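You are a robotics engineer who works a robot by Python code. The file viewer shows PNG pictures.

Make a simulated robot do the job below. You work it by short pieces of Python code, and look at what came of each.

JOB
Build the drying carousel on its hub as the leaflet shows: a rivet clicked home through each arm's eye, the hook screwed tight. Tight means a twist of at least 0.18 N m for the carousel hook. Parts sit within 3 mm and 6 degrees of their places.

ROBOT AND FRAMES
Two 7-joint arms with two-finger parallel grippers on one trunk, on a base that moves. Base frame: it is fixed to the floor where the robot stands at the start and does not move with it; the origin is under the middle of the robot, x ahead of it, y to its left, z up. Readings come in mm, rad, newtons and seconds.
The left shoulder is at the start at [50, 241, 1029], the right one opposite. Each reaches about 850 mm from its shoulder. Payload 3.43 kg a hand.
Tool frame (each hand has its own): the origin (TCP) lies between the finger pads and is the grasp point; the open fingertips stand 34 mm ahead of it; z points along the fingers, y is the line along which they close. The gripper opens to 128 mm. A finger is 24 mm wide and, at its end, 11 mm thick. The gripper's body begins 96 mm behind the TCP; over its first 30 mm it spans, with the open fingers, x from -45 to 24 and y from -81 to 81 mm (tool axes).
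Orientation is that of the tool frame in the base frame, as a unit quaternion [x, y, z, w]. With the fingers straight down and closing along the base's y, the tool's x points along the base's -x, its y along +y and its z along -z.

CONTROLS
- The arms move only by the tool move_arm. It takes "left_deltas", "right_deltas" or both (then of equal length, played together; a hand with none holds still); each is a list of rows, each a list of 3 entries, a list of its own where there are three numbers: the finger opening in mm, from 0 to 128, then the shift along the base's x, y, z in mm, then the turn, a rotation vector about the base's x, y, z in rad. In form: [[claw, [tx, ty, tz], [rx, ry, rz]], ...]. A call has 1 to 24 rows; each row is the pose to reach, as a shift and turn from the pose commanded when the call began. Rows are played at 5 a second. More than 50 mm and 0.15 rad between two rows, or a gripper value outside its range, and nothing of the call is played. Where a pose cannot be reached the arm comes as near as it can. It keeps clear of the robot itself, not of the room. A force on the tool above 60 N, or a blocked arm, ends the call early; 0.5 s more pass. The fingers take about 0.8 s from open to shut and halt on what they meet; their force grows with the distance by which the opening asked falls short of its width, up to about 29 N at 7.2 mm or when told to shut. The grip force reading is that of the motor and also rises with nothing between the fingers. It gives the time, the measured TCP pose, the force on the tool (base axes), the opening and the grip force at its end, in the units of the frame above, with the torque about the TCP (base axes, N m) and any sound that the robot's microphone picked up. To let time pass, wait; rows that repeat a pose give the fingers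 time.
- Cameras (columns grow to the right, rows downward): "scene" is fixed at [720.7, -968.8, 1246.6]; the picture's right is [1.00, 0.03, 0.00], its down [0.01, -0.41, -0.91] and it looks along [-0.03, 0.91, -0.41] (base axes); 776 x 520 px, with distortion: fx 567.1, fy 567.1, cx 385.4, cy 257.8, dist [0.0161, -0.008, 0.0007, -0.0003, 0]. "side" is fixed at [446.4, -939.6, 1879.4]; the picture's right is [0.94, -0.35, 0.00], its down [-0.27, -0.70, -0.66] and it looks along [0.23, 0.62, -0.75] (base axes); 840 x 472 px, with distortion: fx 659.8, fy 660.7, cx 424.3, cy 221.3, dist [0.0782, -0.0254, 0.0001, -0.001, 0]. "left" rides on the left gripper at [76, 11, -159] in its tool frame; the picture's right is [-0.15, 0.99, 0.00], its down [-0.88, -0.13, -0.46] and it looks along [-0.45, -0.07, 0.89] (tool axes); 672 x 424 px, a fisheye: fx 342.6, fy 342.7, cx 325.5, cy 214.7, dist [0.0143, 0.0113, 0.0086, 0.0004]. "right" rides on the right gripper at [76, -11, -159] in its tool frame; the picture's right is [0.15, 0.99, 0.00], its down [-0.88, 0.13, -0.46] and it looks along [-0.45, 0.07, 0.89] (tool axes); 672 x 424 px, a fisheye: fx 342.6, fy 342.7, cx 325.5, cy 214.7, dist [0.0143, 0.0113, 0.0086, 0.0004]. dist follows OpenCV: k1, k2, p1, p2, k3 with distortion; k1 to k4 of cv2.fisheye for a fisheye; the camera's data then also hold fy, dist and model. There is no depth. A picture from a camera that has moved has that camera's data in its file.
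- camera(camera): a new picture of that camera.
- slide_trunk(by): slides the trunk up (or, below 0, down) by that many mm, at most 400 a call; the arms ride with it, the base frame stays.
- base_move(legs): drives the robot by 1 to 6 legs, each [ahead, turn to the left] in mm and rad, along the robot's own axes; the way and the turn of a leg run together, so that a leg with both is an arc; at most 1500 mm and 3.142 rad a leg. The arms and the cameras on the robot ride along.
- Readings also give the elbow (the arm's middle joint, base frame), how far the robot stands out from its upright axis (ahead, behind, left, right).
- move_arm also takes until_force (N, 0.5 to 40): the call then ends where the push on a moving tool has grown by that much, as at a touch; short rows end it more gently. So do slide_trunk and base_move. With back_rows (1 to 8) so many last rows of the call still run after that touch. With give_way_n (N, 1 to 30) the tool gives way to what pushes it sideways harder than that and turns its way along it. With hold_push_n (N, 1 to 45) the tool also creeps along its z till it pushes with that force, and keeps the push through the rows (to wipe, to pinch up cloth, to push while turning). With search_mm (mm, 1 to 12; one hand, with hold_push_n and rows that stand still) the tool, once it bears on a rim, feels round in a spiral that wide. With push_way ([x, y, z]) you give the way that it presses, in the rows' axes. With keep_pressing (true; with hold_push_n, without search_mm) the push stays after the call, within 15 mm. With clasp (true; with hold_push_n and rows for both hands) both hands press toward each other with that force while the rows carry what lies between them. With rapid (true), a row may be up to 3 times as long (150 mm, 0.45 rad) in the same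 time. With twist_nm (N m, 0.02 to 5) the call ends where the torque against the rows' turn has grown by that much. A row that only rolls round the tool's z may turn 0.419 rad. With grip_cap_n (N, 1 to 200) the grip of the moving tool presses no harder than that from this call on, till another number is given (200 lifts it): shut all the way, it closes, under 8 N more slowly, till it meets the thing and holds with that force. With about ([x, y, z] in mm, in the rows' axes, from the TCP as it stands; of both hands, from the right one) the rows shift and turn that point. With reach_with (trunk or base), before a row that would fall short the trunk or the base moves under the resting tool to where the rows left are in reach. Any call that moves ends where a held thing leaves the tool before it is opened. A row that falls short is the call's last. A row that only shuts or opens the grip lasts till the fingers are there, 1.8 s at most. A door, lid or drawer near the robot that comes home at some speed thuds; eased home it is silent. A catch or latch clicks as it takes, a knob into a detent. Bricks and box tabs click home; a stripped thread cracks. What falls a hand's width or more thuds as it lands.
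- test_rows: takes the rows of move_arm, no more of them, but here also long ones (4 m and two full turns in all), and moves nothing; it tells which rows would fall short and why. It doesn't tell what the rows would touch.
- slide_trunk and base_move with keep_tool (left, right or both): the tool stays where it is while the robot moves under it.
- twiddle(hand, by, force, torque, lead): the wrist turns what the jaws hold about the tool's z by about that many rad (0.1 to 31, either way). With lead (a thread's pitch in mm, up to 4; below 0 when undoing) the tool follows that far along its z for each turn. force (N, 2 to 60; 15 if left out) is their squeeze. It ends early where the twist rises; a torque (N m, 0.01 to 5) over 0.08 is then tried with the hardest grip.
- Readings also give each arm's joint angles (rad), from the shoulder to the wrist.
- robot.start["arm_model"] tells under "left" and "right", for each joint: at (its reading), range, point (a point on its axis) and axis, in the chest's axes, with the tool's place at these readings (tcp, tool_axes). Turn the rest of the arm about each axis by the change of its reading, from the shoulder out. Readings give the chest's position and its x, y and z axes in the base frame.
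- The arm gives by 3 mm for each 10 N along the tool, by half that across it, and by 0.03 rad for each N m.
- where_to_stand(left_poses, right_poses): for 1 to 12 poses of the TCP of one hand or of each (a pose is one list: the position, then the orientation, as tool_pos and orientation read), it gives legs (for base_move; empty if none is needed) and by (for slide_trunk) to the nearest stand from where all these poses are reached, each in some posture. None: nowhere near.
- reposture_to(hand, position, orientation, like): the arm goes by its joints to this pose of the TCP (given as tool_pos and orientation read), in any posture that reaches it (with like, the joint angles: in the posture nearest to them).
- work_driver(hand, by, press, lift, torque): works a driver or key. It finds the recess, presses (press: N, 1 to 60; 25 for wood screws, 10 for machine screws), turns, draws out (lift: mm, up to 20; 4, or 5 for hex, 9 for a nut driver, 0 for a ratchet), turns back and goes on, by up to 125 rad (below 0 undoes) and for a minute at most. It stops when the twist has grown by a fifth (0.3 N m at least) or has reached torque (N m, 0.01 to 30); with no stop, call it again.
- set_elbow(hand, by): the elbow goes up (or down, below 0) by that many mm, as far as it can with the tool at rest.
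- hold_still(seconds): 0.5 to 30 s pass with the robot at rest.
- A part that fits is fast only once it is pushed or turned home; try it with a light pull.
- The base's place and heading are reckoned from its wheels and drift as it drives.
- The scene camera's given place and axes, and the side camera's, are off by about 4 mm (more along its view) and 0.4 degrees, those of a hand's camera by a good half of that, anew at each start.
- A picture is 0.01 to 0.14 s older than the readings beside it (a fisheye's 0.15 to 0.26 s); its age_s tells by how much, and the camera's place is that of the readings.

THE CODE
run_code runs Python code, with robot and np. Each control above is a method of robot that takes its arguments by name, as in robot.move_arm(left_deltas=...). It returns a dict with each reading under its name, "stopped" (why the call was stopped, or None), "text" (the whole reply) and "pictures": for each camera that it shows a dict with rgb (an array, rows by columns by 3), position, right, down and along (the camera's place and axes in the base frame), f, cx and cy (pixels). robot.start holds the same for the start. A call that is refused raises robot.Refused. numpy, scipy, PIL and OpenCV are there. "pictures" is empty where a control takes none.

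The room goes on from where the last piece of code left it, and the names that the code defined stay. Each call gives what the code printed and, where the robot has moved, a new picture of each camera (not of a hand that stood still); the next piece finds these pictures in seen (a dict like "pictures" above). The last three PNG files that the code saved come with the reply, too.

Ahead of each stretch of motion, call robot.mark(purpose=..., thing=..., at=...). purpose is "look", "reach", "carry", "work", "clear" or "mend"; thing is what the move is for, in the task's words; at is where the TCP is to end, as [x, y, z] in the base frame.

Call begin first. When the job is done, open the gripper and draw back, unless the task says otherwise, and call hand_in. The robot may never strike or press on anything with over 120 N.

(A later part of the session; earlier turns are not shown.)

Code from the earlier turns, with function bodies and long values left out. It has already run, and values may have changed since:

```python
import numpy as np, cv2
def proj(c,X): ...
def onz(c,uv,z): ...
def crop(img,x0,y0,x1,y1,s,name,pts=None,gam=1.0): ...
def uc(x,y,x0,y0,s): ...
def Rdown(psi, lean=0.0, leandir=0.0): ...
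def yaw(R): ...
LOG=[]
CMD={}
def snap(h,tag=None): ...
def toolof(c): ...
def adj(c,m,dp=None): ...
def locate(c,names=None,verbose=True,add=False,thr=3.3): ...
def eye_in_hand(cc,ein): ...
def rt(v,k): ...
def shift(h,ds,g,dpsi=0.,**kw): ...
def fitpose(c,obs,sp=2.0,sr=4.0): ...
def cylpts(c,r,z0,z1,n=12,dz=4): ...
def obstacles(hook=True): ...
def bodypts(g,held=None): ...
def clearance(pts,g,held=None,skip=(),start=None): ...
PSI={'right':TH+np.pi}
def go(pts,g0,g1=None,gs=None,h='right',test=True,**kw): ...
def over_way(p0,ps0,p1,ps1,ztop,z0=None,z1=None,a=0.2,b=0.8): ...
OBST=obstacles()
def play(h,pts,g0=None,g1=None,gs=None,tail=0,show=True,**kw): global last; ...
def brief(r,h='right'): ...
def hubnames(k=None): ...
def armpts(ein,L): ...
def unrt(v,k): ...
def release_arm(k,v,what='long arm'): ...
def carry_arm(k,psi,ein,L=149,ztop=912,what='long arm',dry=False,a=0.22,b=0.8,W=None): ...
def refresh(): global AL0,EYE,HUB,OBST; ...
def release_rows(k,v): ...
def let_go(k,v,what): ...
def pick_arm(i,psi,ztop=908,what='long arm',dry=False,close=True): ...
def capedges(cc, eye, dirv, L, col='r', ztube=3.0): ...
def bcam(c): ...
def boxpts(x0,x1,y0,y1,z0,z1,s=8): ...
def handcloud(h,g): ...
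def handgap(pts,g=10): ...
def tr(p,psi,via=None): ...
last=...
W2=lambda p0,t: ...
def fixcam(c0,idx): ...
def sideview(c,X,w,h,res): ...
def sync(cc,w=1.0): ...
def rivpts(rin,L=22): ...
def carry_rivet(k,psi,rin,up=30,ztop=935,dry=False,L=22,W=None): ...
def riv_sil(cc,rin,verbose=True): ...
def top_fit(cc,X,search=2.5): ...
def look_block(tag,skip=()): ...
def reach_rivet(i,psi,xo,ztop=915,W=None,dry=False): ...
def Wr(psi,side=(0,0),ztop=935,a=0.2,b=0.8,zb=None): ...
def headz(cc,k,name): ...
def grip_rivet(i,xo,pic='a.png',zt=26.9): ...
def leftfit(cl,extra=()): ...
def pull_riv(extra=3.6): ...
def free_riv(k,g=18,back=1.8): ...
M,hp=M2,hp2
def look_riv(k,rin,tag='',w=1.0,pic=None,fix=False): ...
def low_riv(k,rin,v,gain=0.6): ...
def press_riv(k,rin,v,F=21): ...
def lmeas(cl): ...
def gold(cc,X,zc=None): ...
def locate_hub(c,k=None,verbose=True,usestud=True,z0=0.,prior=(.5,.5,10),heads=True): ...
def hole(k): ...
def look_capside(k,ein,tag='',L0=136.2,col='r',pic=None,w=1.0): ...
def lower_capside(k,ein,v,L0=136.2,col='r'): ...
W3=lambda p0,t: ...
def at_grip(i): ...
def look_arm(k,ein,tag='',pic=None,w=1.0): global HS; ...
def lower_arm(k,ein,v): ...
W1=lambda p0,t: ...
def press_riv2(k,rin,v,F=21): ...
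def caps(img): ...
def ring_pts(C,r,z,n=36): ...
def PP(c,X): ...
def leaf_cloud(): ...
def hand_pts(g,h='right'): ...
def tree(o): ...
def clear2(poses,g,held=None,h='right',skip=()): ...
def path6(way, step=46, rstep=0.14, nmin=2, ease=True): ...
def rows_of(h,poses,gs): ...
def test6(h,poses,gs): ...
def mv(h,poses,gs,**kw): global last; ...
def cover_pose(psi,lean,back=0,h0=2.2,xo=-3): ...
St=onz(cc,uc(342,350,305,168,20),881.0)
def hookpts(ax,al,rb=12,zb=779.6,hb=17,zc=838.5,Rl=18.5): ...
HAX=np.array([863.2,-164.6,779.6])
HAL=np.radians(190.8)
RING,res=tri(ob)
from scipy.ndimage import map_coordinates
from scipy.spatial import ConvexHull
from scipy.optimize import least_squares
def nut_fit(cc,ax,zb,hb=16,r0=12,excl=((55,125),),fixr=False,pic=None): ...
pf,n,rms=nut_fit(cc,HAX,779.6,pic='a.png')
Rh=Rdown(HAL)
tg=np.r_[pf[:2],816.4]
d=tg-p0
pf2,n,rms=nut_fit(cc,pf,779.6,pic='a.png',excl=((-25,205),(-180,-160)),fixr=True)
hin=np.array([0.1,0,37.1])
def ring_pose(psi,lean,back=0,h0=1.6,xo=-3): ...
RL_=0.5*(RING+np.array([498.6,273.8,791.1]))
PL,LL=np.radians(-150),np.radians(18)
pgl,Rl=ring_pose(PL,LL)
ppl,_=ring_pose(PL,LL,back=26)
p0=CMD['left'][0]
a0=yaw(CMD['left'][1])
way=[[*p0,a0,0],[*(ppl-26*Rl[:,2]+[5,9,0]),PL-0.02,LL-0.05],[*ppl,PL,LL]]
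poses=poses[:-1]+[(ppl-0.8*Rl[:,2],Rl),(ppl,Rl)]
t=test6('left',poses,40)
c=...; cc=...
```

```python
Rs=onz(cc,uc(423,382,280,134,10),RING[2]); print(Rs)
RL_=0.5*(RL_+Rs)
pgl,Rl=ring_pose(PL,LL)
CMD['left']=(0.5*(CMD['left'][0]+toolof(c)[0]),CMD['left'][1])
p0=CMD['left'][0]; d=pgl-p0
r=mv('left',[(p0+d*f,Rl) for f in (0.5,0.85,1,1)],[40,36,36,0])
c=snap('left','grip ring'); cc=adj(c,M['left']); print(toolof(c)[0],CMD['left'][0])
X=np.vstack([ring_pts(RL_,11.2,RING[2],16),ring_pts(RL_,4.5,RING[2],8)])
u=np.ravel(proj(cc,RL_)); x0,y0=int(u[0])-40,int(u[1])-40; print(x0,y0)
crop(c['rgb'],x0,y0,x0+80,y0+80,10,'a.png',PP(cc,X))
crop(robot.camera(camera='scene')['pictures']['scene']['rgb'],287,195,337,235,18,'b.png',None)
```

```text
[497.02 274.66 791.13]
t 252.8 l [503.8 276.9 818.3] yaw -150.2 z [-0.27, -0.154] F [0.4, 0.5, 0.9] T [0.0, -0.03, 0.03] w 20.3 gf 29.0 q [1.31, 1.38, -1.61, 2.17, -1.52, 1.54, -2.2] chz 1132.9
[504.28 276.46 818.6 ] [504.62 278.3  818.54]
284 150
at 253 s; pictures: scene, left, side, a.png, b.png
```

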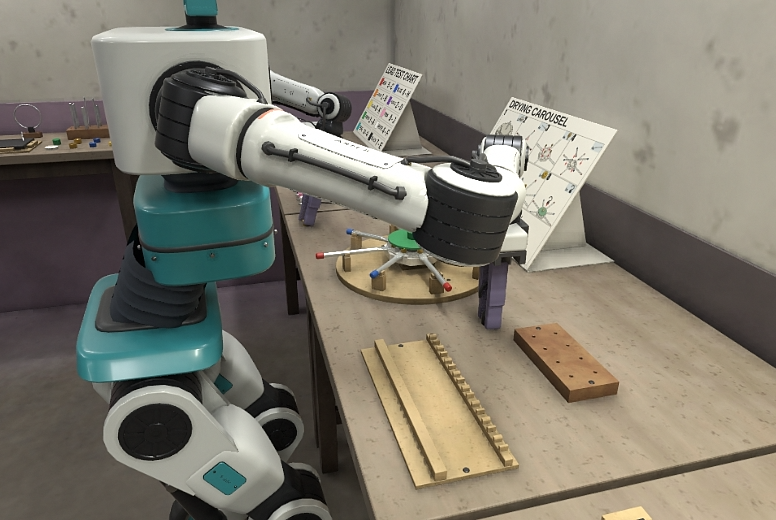

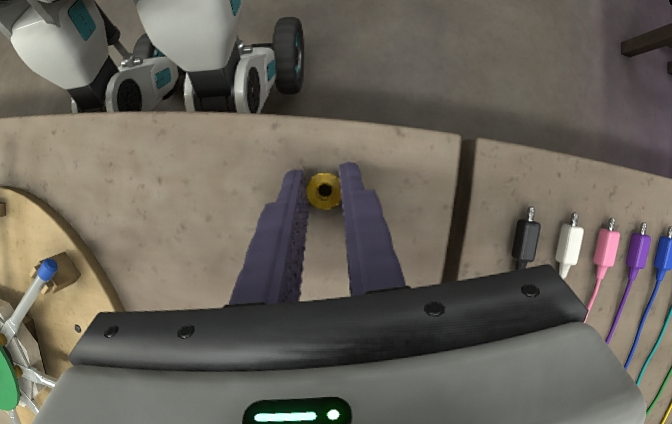

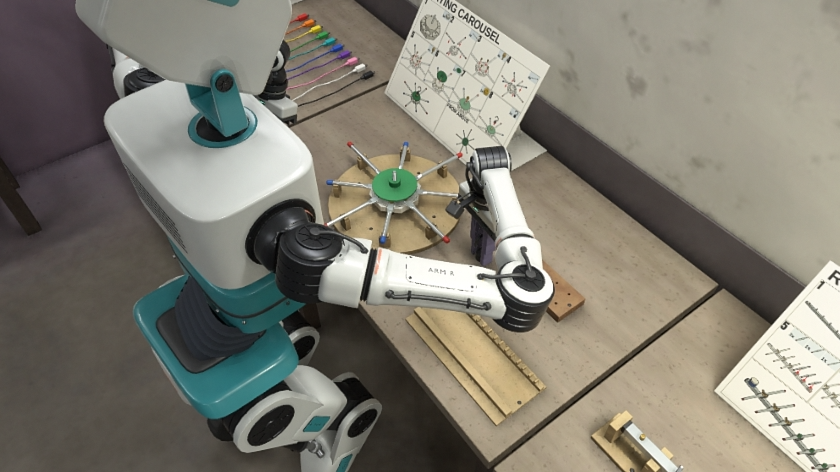

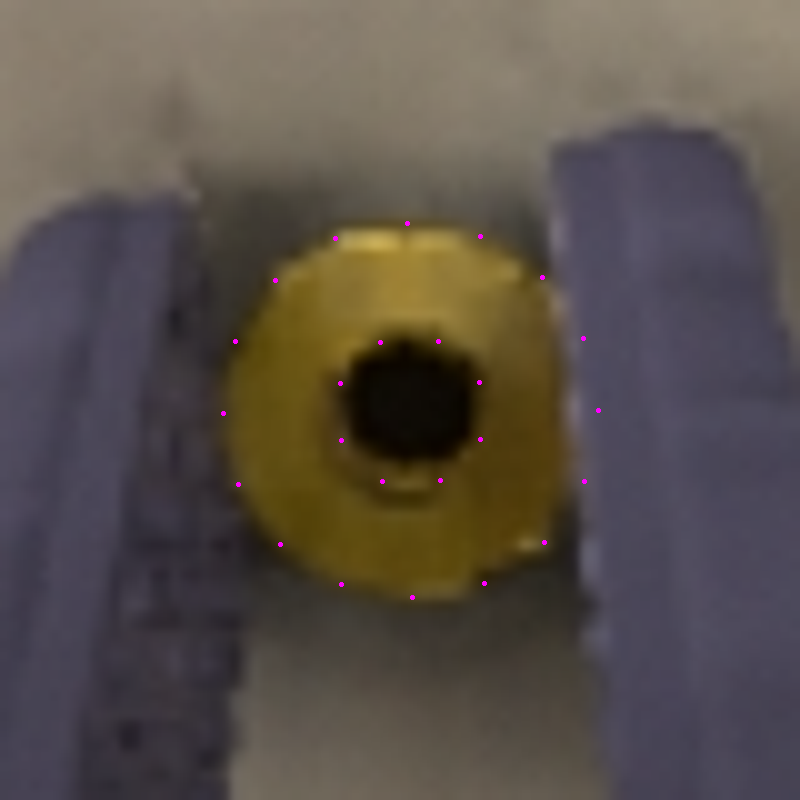

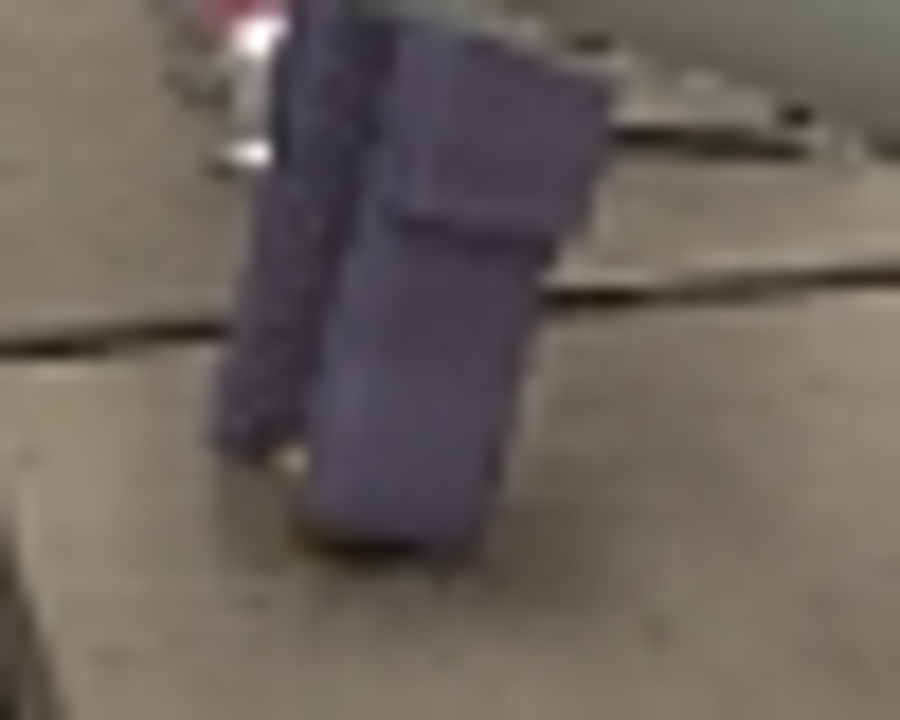

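```python
tp,tR=toolof(c)[0],toolof(c)[1]
Rc=onz(cc,uc(410,412,284,150,10),RING[2]); gin=tR.T@(Rc-tp); print('gin',gin)
CMD['left']=(0.5*(CMD['left'][0]+tp),CMD['left'][1])
held=(np.vstack([ring_pts(Rc,11,781,12),ring_pts(Rc,4.5,781,8)])-tp)@tR
tgt=St+[0,0,10.1+9]-Rl@gin; p0=CMD['left'][0]
way=[[*p0,PL,LL],[p0[0]+2,p0[1]-1,p0[2]+25,PL,LL],[560,225,905,PL,LL],[680,115,tgt[2]+12,PL,LL],[*(tgt+[-4,4,5]),PL,LL],[*tgt,PL,LL]]
poses=path6(way,step=44); poses=poses[:-1]+[(tgt+[0,0,0.7],Rl),(tgt,Rl)]
for p,R in poses: print(p.round(0))
t=test6('left',poses,0); print(len(poses),clear2(poses,21,held,h='left'),t)
if 'every row' in t:
    robot.mark(purpose="carry",thing="ring",at=(tgt-[0,0,35]).tolist())
    r=mv('left',poses,0)
    c=snap('left','ring hover'); cc=adj(c,M['left']); print(toolof(c)[0],CMD['left'][0])
    try:
        cc=locate(c,['j0','j1','j2','j3'])
    except Exception as e: print(e)
    tp=cc.get('tp',toolof(c)[0]); tR=cc.get('tR',toolof(c)[1]); Cn=tp+tR@gin; print('bore-stud',Cn-St)
    crop(c['rgb'],304,170,344,210,20,'b.png',PP(cc,np.vstack([ring_pts(Cn,4.5,Cn[2],8),ring_pts(Cn,11.2,Cn[2],12),ring_pts(St,3.3,St[2],8),[St]])),gam=1.3)
```

```text
gin [-2.39  1.39 28.11]
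[506. 276. 842.]
[524. 260. 877.]
[550. 234. 899.]
[580. 207. 915.]
[610. 179. 927.]
[642. 150. 935.]
[673. 121. 939.]
[705.  92. 939.]
[736.  62. 935.]
[750.  48. 928.]
[750.  48. 928.]
11 {'stud': (9, 10), 'cover': (35, 10)} every row is in reach
t 255.5 l [749.5  49.8 927.4] yaw -150.2 z [-0.27, -0.154] F [0.6, 0.4, 0.1] T [0.02, 0.03, 0.0] w 20.3 gf 28.6 q [1.56, 0.29, -1.5, 1.45, -1.28, 1.71, -1.79] chz 1134.1
[748.64  50.23 927.94] [750.15  48.37 927.57]
locate dp [ 0.52 -0.7  -0.93 -0.04 -0.08  0.23] tp [749.17  49.53 927.01] yaw -150.09 j1:0.2 j2:0.3 j3:0.1
bore-stud [-1.05  1.19 18.55]
at 255 s; pictures: scene, left, side, b.png
```

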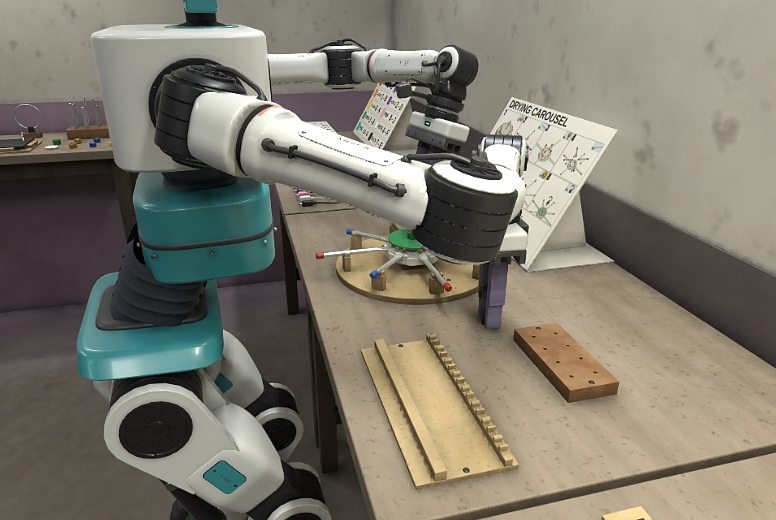

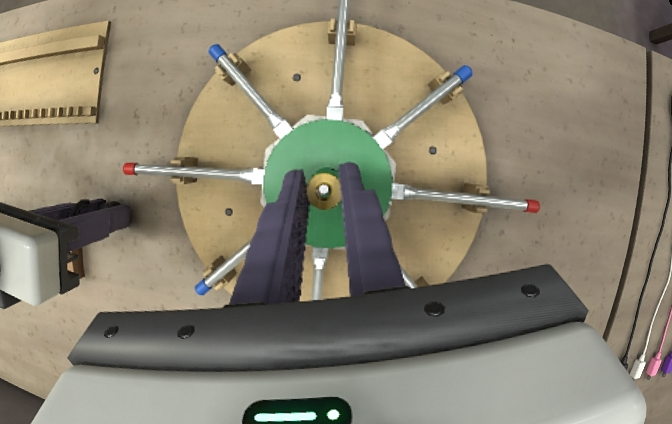

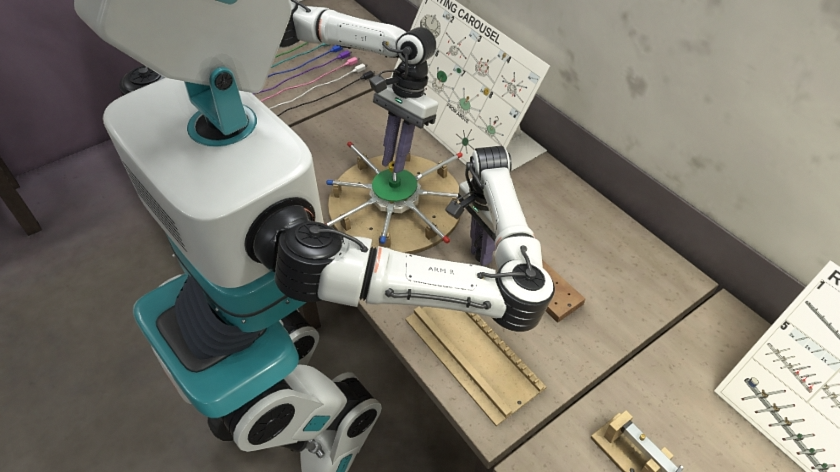

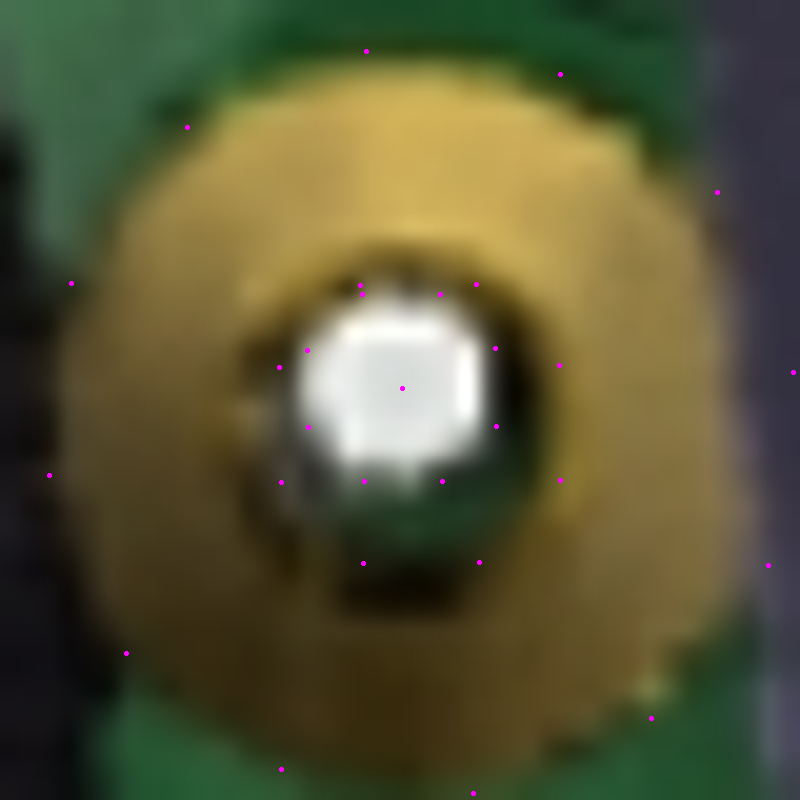

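```python
Sl=onz(cc,uc(396,384,304,170,20),881.0); Cn2=onz(cc,uc(410,424,304,170,20),Cn[2]); print(Sl,Cn2)
d=np.r_[(Sl-Cn2)[:2],0]; print(d)
CMD['left']=(cc['tp'].copy(),Rl)
p0=CMD['left'][0]; gap=Cn[2]-10.1-881
r=mv('left',[(p0+d*0.85+[0,0,-z],Rl) for z in (gap*0.4,gap-2,gap+1,gap+5,gap+12,gap+20,gap+24,gap+26,gap+27.5)],0,until_force=4)
c=snap('left','ring down'); cc=locate(c,['j0','j1','j2','j3'])
Cn=cc['tp']+cc['tR']@gin; print('bore-stud',Cn-Sl,'ring bottom',Cn[2]-10.1)
crop(c['rgb'],294,160,354,220,14,'b.png',PP(cc,np.vstack([ring_pts(Cn,11.2,Cn[2],12),ring_pts(Sl,3.3,881,8)])),gam=1.0)
crop(robot.camera(camera='side')['pictures']['side']['rgb'],365,150,425,210,14,'c.png',None)
```

```text
[743.85  46.13 881.  ] [742.96  47.28 899.55]
[ 0.88 -1.15  0.  ]
t 258.0 l [750.6  49.5 895.7] yaw -150.2 z [-0.27, -0.154] F [-1.2, -0.3, 1.2] T [0.01, 0.0, 0.0] w 20.3 gf 29.1 q [1.51, 0.28, -1.53, 1.44, -1.33, 1.66, -1.81] chz 1134.1
   >> stopped in row 9 (left hand): the force on the tool changed by as much as was asked; the commanded pose now lies on the row's line, as far along as the tool got
locate dp [-0.42  0.56  0.3   0.09  0.09  0.28] tp [750.38  48.68 894.86] yaw -150.09 j1:0.1 j2:0.2 j3:0.2
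bore-stud [  0.24   0.58 -13.6 ] ring bottom 857.3031777144663
at 258 s; pictures: scene, left, side, b.png, c.png
```

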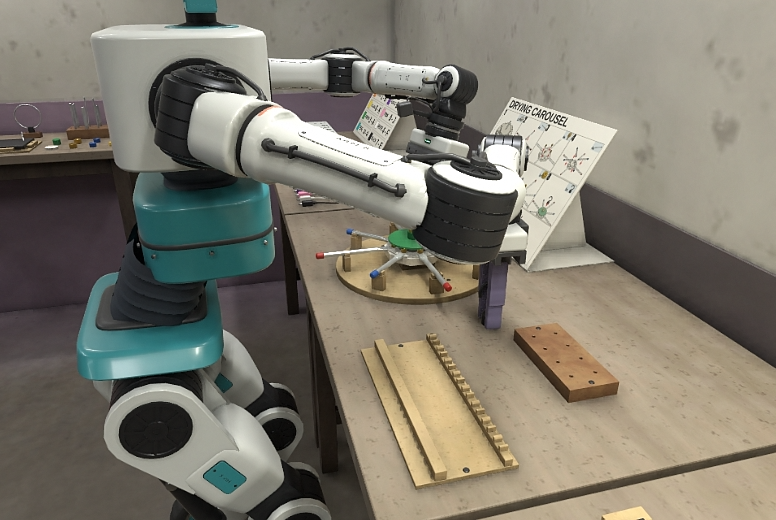

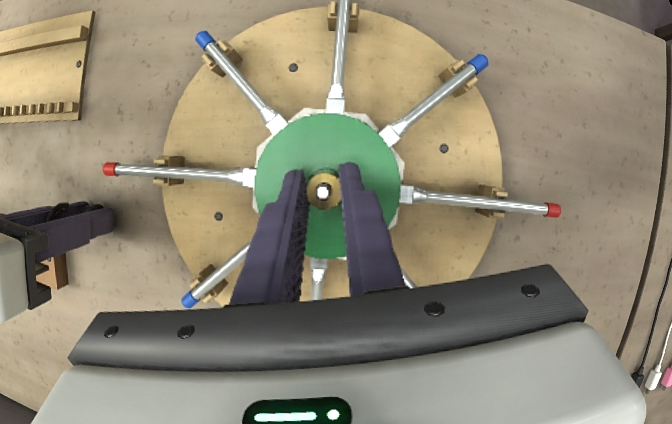

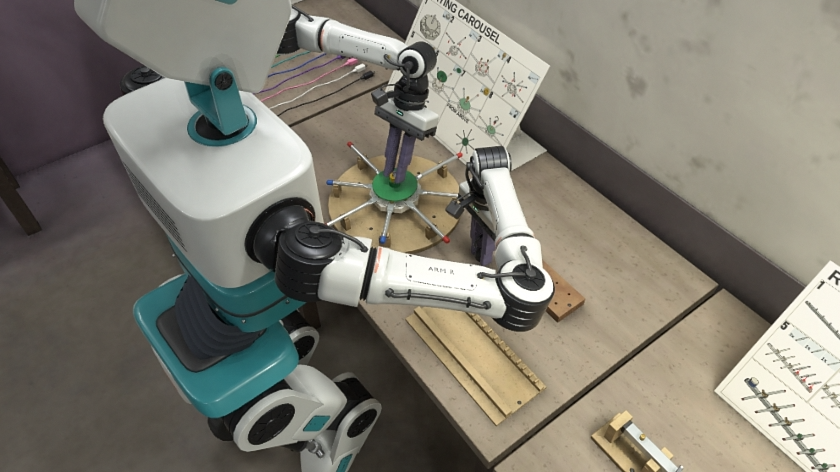

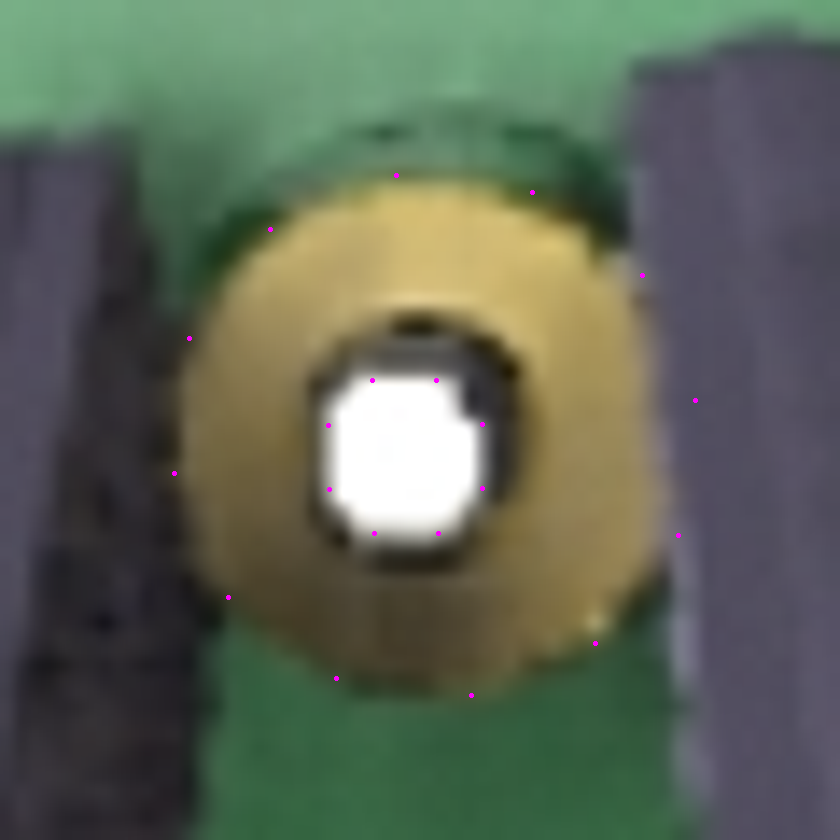

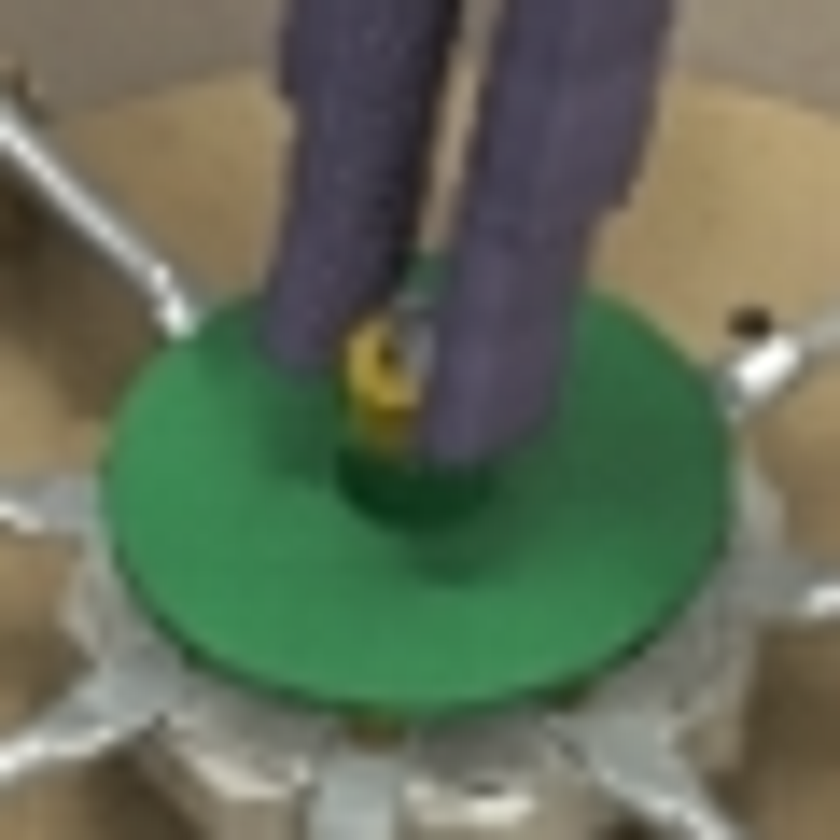

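```python
CMD['left']=(cc['tp'].copy(),Rl); p0=CMD['left'][0]
rel=[(p0,Rl),(p0+[0,0,8],Rl),(p0+[1,1,30],Rl)]
way=[[*rel[-1][0],PL,LL],[735,80,938,PL,LL],[660,200,940,PL,LL],[610,285,935,PL,LL]]
poses=rel+path6(way,step=46)
for p,R in poses: print(p.round(0))
t=test6('left',poses,38); print(clear2(poses,38,h='left'),t)
robot.mark(purpose="clear",thing="ring",at=poses[-1][0].tolist())
r=mv('left',poses,38)
c=snap('left','ring placed'); cc=locate(c,['j0','j1','j2','j3'])
u=np.ravel(proj(cc,np.r_[St[:2],860])); x0,y0=max(0,int(u[0])-45),int(u[1])-45
crop(c['rgb'],x0,y0,x0+90,y0+90,10,'a.png',PP(cc,np.vstack([ring_pts(St,11,865.4,12),ring_pts(St,13,855.4,12),ring_pts(St,50,841.7,24),[St]])))
crop(robot.camera(camera='side')['pictures']['side']['rgb'],365,155,425,215,14,'c.png',None)
```

```text
[750.  49. 895.]
[750.  49. 903.]
[751.  50. 925.]
[741.  70. 936.]
[718. 109. 939.]
[693. 148. 940.]
[668. 186. 940.]
[645. 226. 939.]
[621. 265. 937.]
[610. 285. 935.]
{'stud': (15, 1), 'boss': (20, 0), 'hubrim': (32, 0), 'cover': (8, 0)} every row is in reach
t 260.9 l [610.5 284.  934.8] yaw -150.3 z [-0.269, -0.157] F [0.8, 0.2, -0.3] T [0.01, -0.01, 0.01] w 38.4 gf 0.0 q [1.52, 1.08, -1.44, 1.84, -1.3, 1.85, -2.17] chz 1136.6
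locate dp [ 0.12  0.27 -0.36  0.2  -0.   -0.04] tp [611.43 282.38 933.64] yaw -150.20 j2:0.5 j3:0.2
at 261 s; pictures: scene, left, side, a.png, c.png
```

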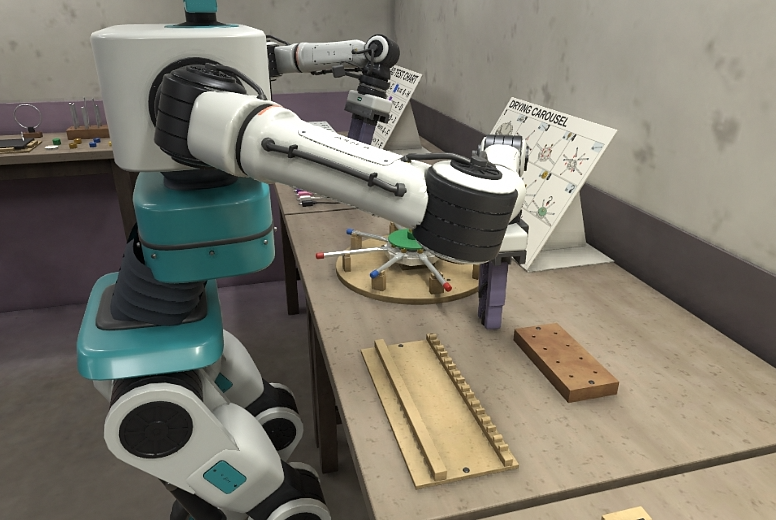

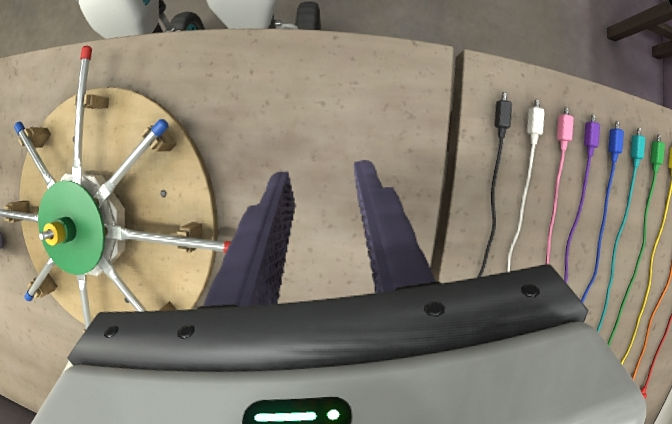

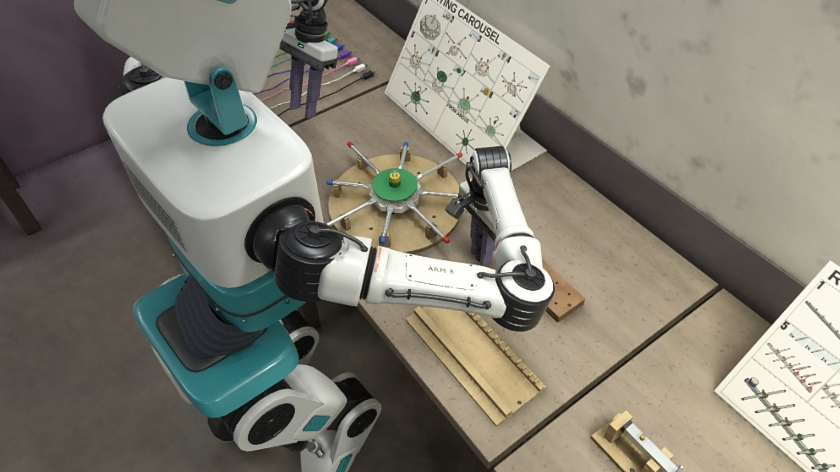

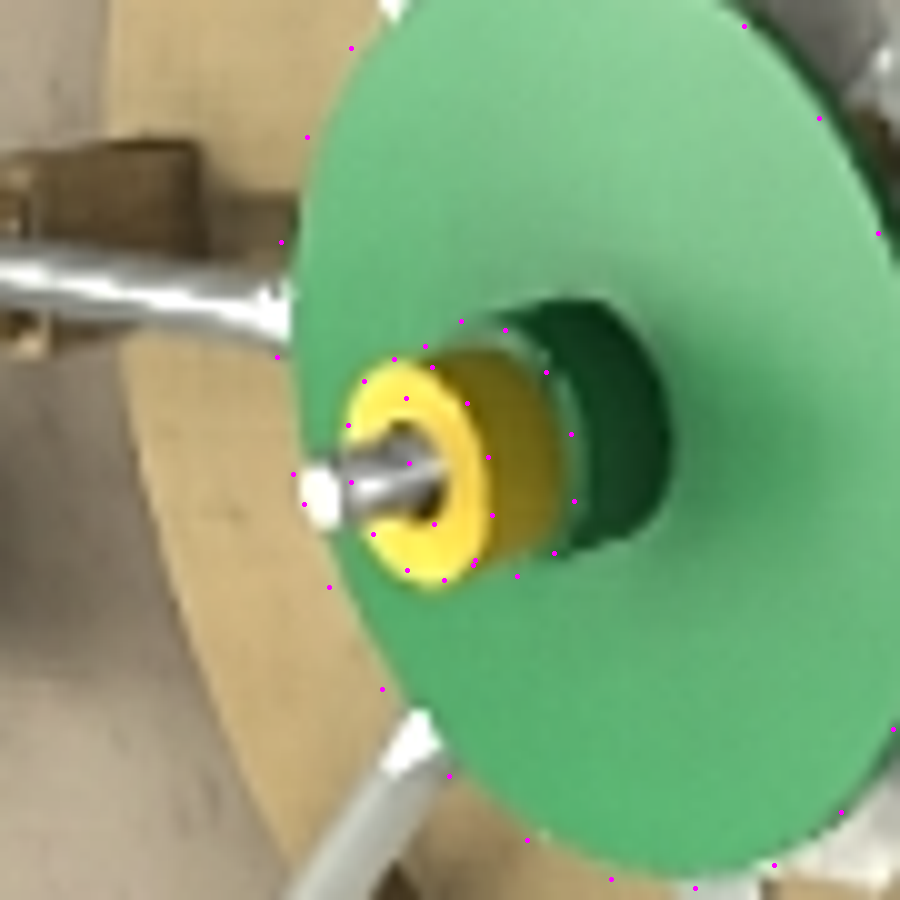

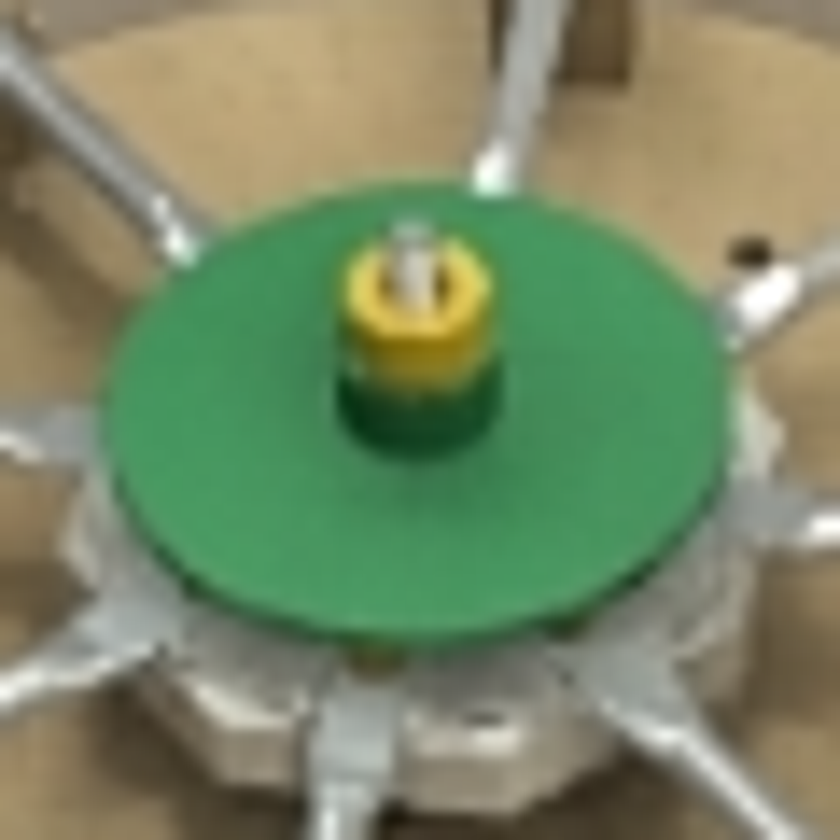

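```python
c_ringplaced=c; cc_rp=cc
OBST['hook']=np.array([[2000,2000,0.]])
OBST['cover']=np.vstack([OBST['cover'],ring_pts(St,11,867,12)])
ST=np.array([743.9,46.25,881.0])
PH=np.radians(258)
held=np.vstack([ring_pts(hin,12,hin[2],16),ring_pts(hin,5,hin[2],8)])
tgt=ST+[0,0,8]-Rdown(PH)@hin; p0=CMD['right'][0]; a0=PSI['right']; print(np.degrees(a0))
way=[[*p0,a0,0],[p0[0],p0[1],p0[2]+28,a0,0],[842,-125,905,a0+0.3,0],[785,-25,tgt[2]+12,PH-0.3,0],[*(tgt+[3,-5,5]),PH-0.02,0],[*tgt,PH,0]]
poses=path6(way,step=44,rstep=0.14); poses=poses[:-1]+[(tgt+[0,0,0.7],Rdown(PH)),(tgt,Rdown(PH))]
for p,R in poses: print(p.round(0),round(np.degrees(yaw(R))))
t=test6('right',poses,0); print(len(poses),clear2(poses,24,held),t)
if 'every row' in t:
    robot.mark(purpose="carry",thing="hook",at=(tgt-[0,0,10]).tolist())
    r=mv('right',poses,0)
    c=snap('right','hook hover'); cc=locate_hub(c,None,usestud=False,heads=False)
    Nn=cc['tp']+cc['tR']@hin; print('nut-stud',Nn-ST, r["right joints allow a turn about the tool's z of"])
    crop(c['rgb'],275,115,375,215,9,'a.png',PP(cc,np.vstack([ring_pts(Nn,12,Nn[2],12),ring_pts(ST,11,867,12),ring_pts(ST,13,841.7,12)])),gam=0.8)
    cl=snap('left','hook hover'); 
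    crop(cl['rgb'],0,188,90,278,10,'b.png',None,gam=0.8)
    crop(robot.camera(camera='scene')['pictures']['scene']['rgb'],385,180,445,250,12,'c.png',None)
```

```text
190.8
[ 863. -165.  839.] -169
[ 857. -154.  875.] -164
[ 848. -137.  895.] -157
[ 839. -119.  909.] -150
[827. -98. 920.] -142
[815. -77. 928.] -135
[801. -53. 935.] -128
[787. -28. 938.] -120
[771.  -0. 937.] -113
[753.  32. 933.] -105
[744.  46. 927.] -102
[744.  46. 926.] -102
12 {'block': (29, 0), 'stud': (8, 11), 'cover': (22, 11)} every row is in reach
t 263.6 r [744.5  46.4 925.7] yaw -101.9 z [0.0, 0.0] F [0.2, 1.1, -0.3] T [-0.02, -0.02, 0.01] w 24.0 gf 29.3 q [1.51, 0.13, -1.42, 1.6, -1.63, 1.72, -2.68] chz 1136.6
locate [ 1.15  1.1  -0.05  0.17 -0.18  0.69] hub shift [ 0.67  0.01 -0.98] tp [744.15  47.12 926.81] j0:0.3 j1:0.1 j2:0.1
nut-stud [0.29 0.81 8.71] [5.76, -0.175]
at 264 s; pictures: scene, right, side, a.png, b.png, c.png
```

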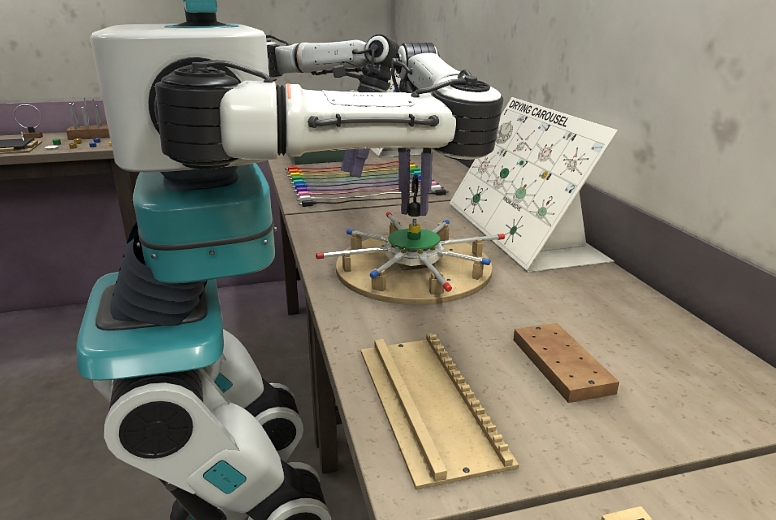

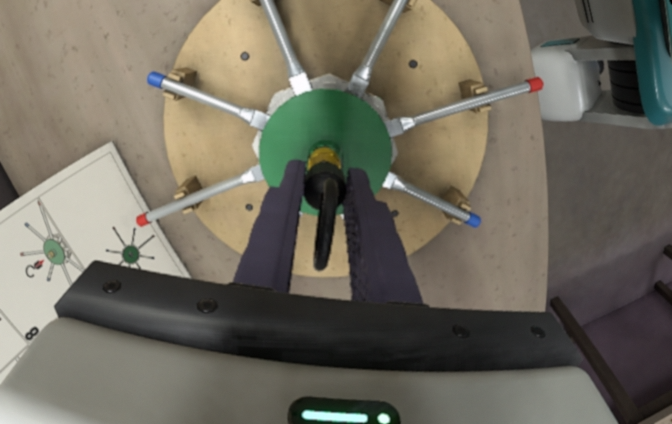

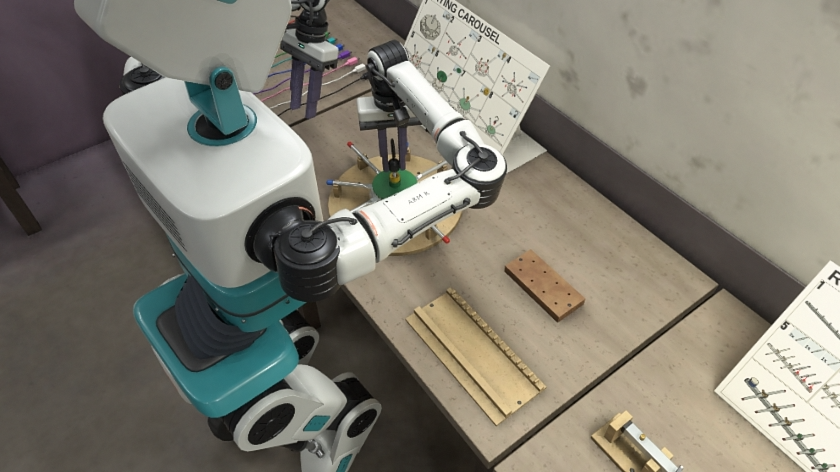

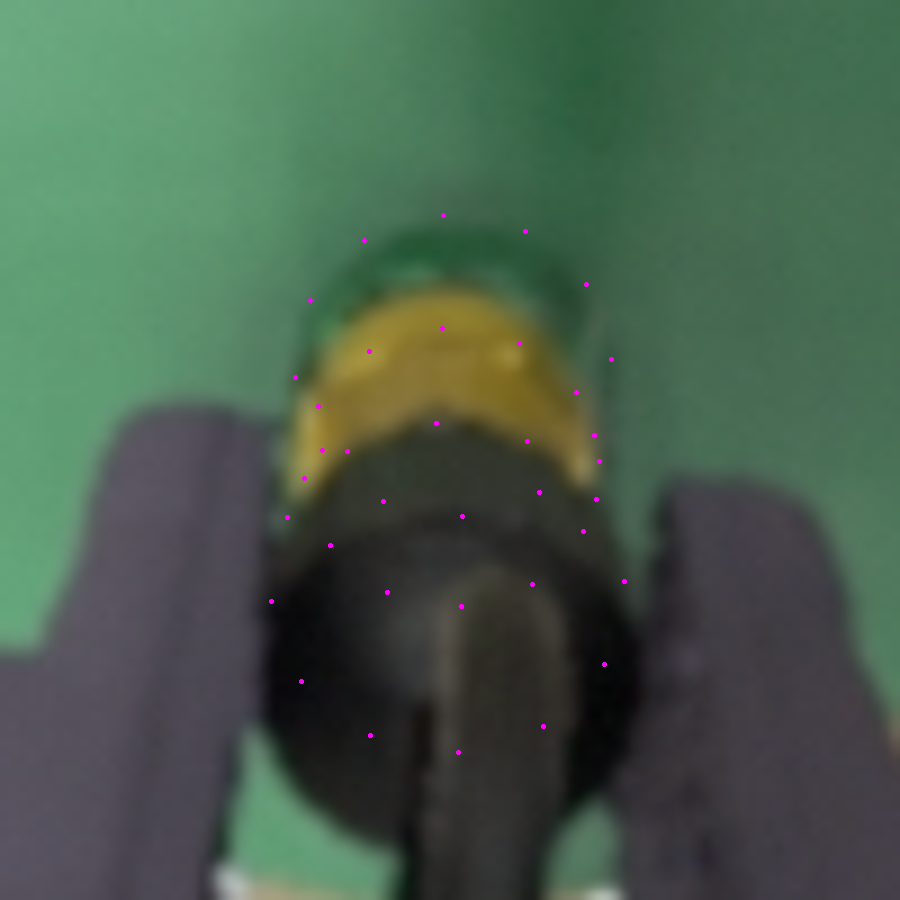

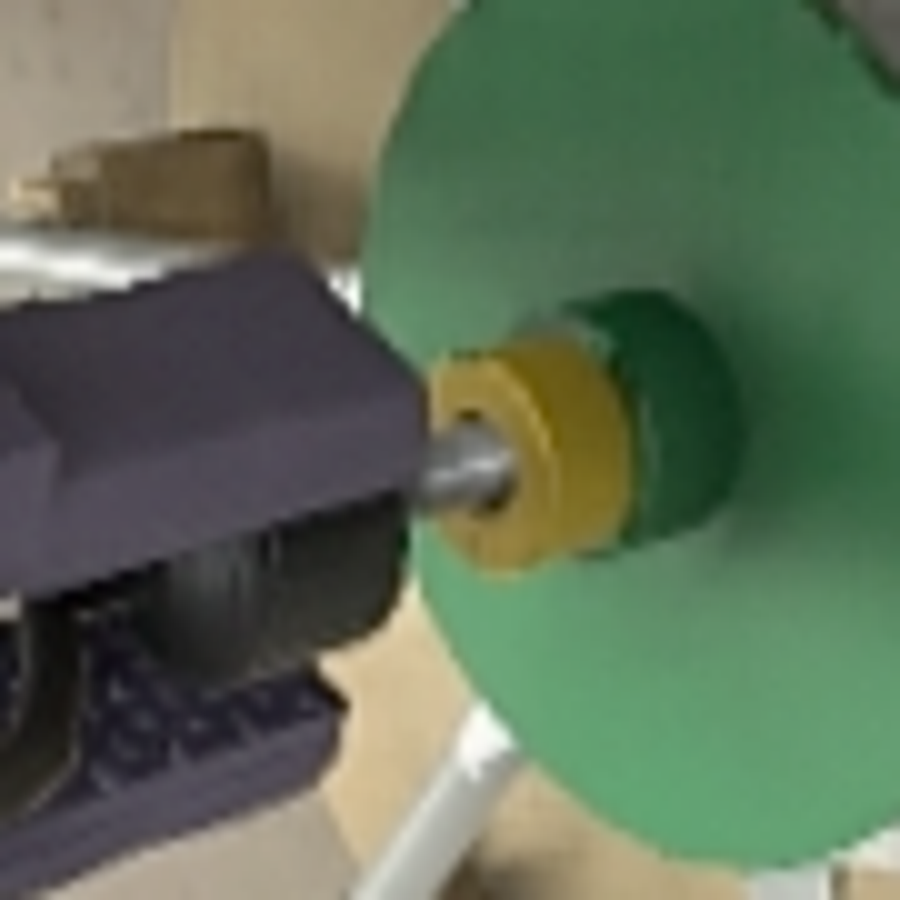

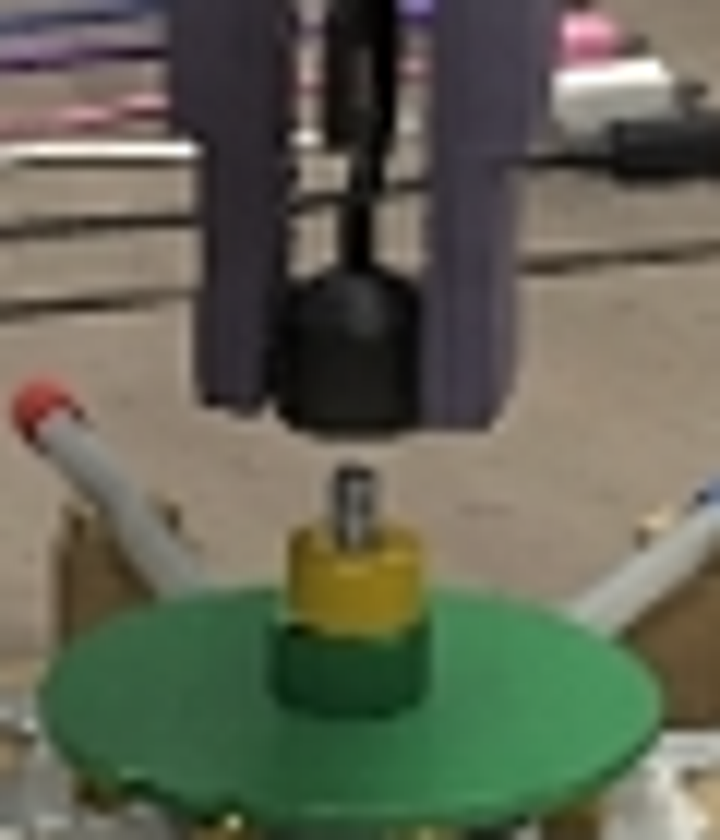

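```python
def disc_fit(cc,C0,r0=50,z=841.7,pic=None):
    a_=cc['rgb'].astype(float); g=a_[...,1]-0.5*(a_[...,0]+a_[...,2])
    Pts=[];U=[]
    for a in np.radians(np.arange(0,360,4)):
        rr=np.arange(r0-4,r0+4,0.1); X=np.c_[C0[0]+rr*np.cos(a),C0[1]+rr*np.sin(a),np.full(len(rr),z)]
        uv=proj(cc,X); uv=np.array(uv).reshape(-1,2)
        v_=map_coordinates(g,[uv[:,1],uv[:,0]],order=1)
        hi,lo=v_[:12].mean(),v_[-12:].mean()
        if hi>18 and hi-lo>18 and lo<14:
            j=np.argmax(v_<(hi+lo)/2); Pts.append(X[j,:2]); U.append(uv[j])
    Pts=np.array(Pts)
    s=least_squares(lambda p:np.r_[np.hypot(*(Pts-p[:2]).T)-p[2],0.3*(p[2]-r0)],np.r_[C0[:2],r0],loss='soft_l1',f_scale=0.3)
    return s.x,len(Pts),np.sqrt(np.mean(s.fun**2))
print(disc_fit(cc,ST))
for i,l in enumerate(LOG):
    if l['tag'] in('rel cover',): print(disc_fit(locate_hub(l,None,usestud=False,heads=False,verbose=False),ST))
print(Nn, ST, last['right_tool_pos'], CMD['right'][0])
```

```text
(array([743.91,  46.57,  49.53]), 69, np.float64(0.3224946897310695))
(array([743.51,  46.7 ,  49.5 ]), 68, np.float64(0.21523301463749434))
[744.19  47.06 889.71] [743.9   46.25 881.  ] [744.5, 46.4, 925.7] [743.92  46.35 926.1 ]
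at 264 s; pictures: none, as the robot has not moved
```

```python
ST=np.array([744.0,46.4,881.0])
CMD['right']=(np.r_[cc['tp'][:2],926.3],CMD['right'][1]); p0=CMD['right'][0]; R_=CMD['right'][1]
d=np.r_[(ST-Nn)[:2],0]*0.9; gap=8.3
r=mv('right',[(p0+d+[0,0,-z],R_) for z in (3,6,8,10,12,14,16.5,19)],0,until_force=4)
c=snap('right','hook on'); cc=locate_hub(c,None,usestud=False,heads=False)
Nn=cc['tp']+cc['tR']@hin; print('nut-stud',Nn-ST,disc_fit(cc,ST)[0])
cl=snap('left','hook on'); crop(cl['rgb'],0,188,90,278,10,'b.png',None,gam=0.8)
crop(robot.camera(camera='scene')['pictures']['scene']['rgb'],385,180,445,250,12,'c.png',None)
```

```text
t 265.9 r [743.1  45.9 909.8] yaw -102.0 z [0.0, 0.0] F [0.7, -0.4, -0.1] T [-0.01, 0.0, -0.03] w 24.0 gf 28.8 q [1.48, 0.14, -1.44, 1.61, -1.65, 1.69, -2.68] chz 1136.6
   >> stopped in row 8 (right hand): the force on the tool changed by as much as was asked; the commanded pose now lies on the row's line, as far along as the tool got
locate [-0.06  0.08  0.2   0.01 -0.02  0.41] hub shift [ 0.67  0.01 -0.98] tp [743.74  45.87 910.49] j0:0.2 j1:0.0 j2:0.0
nut-stud [-0.23 -0.59 -7.61] [743.74  46.47  49.49]
at 266 s; pictures: scene, right, side, b.png, c.png
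```

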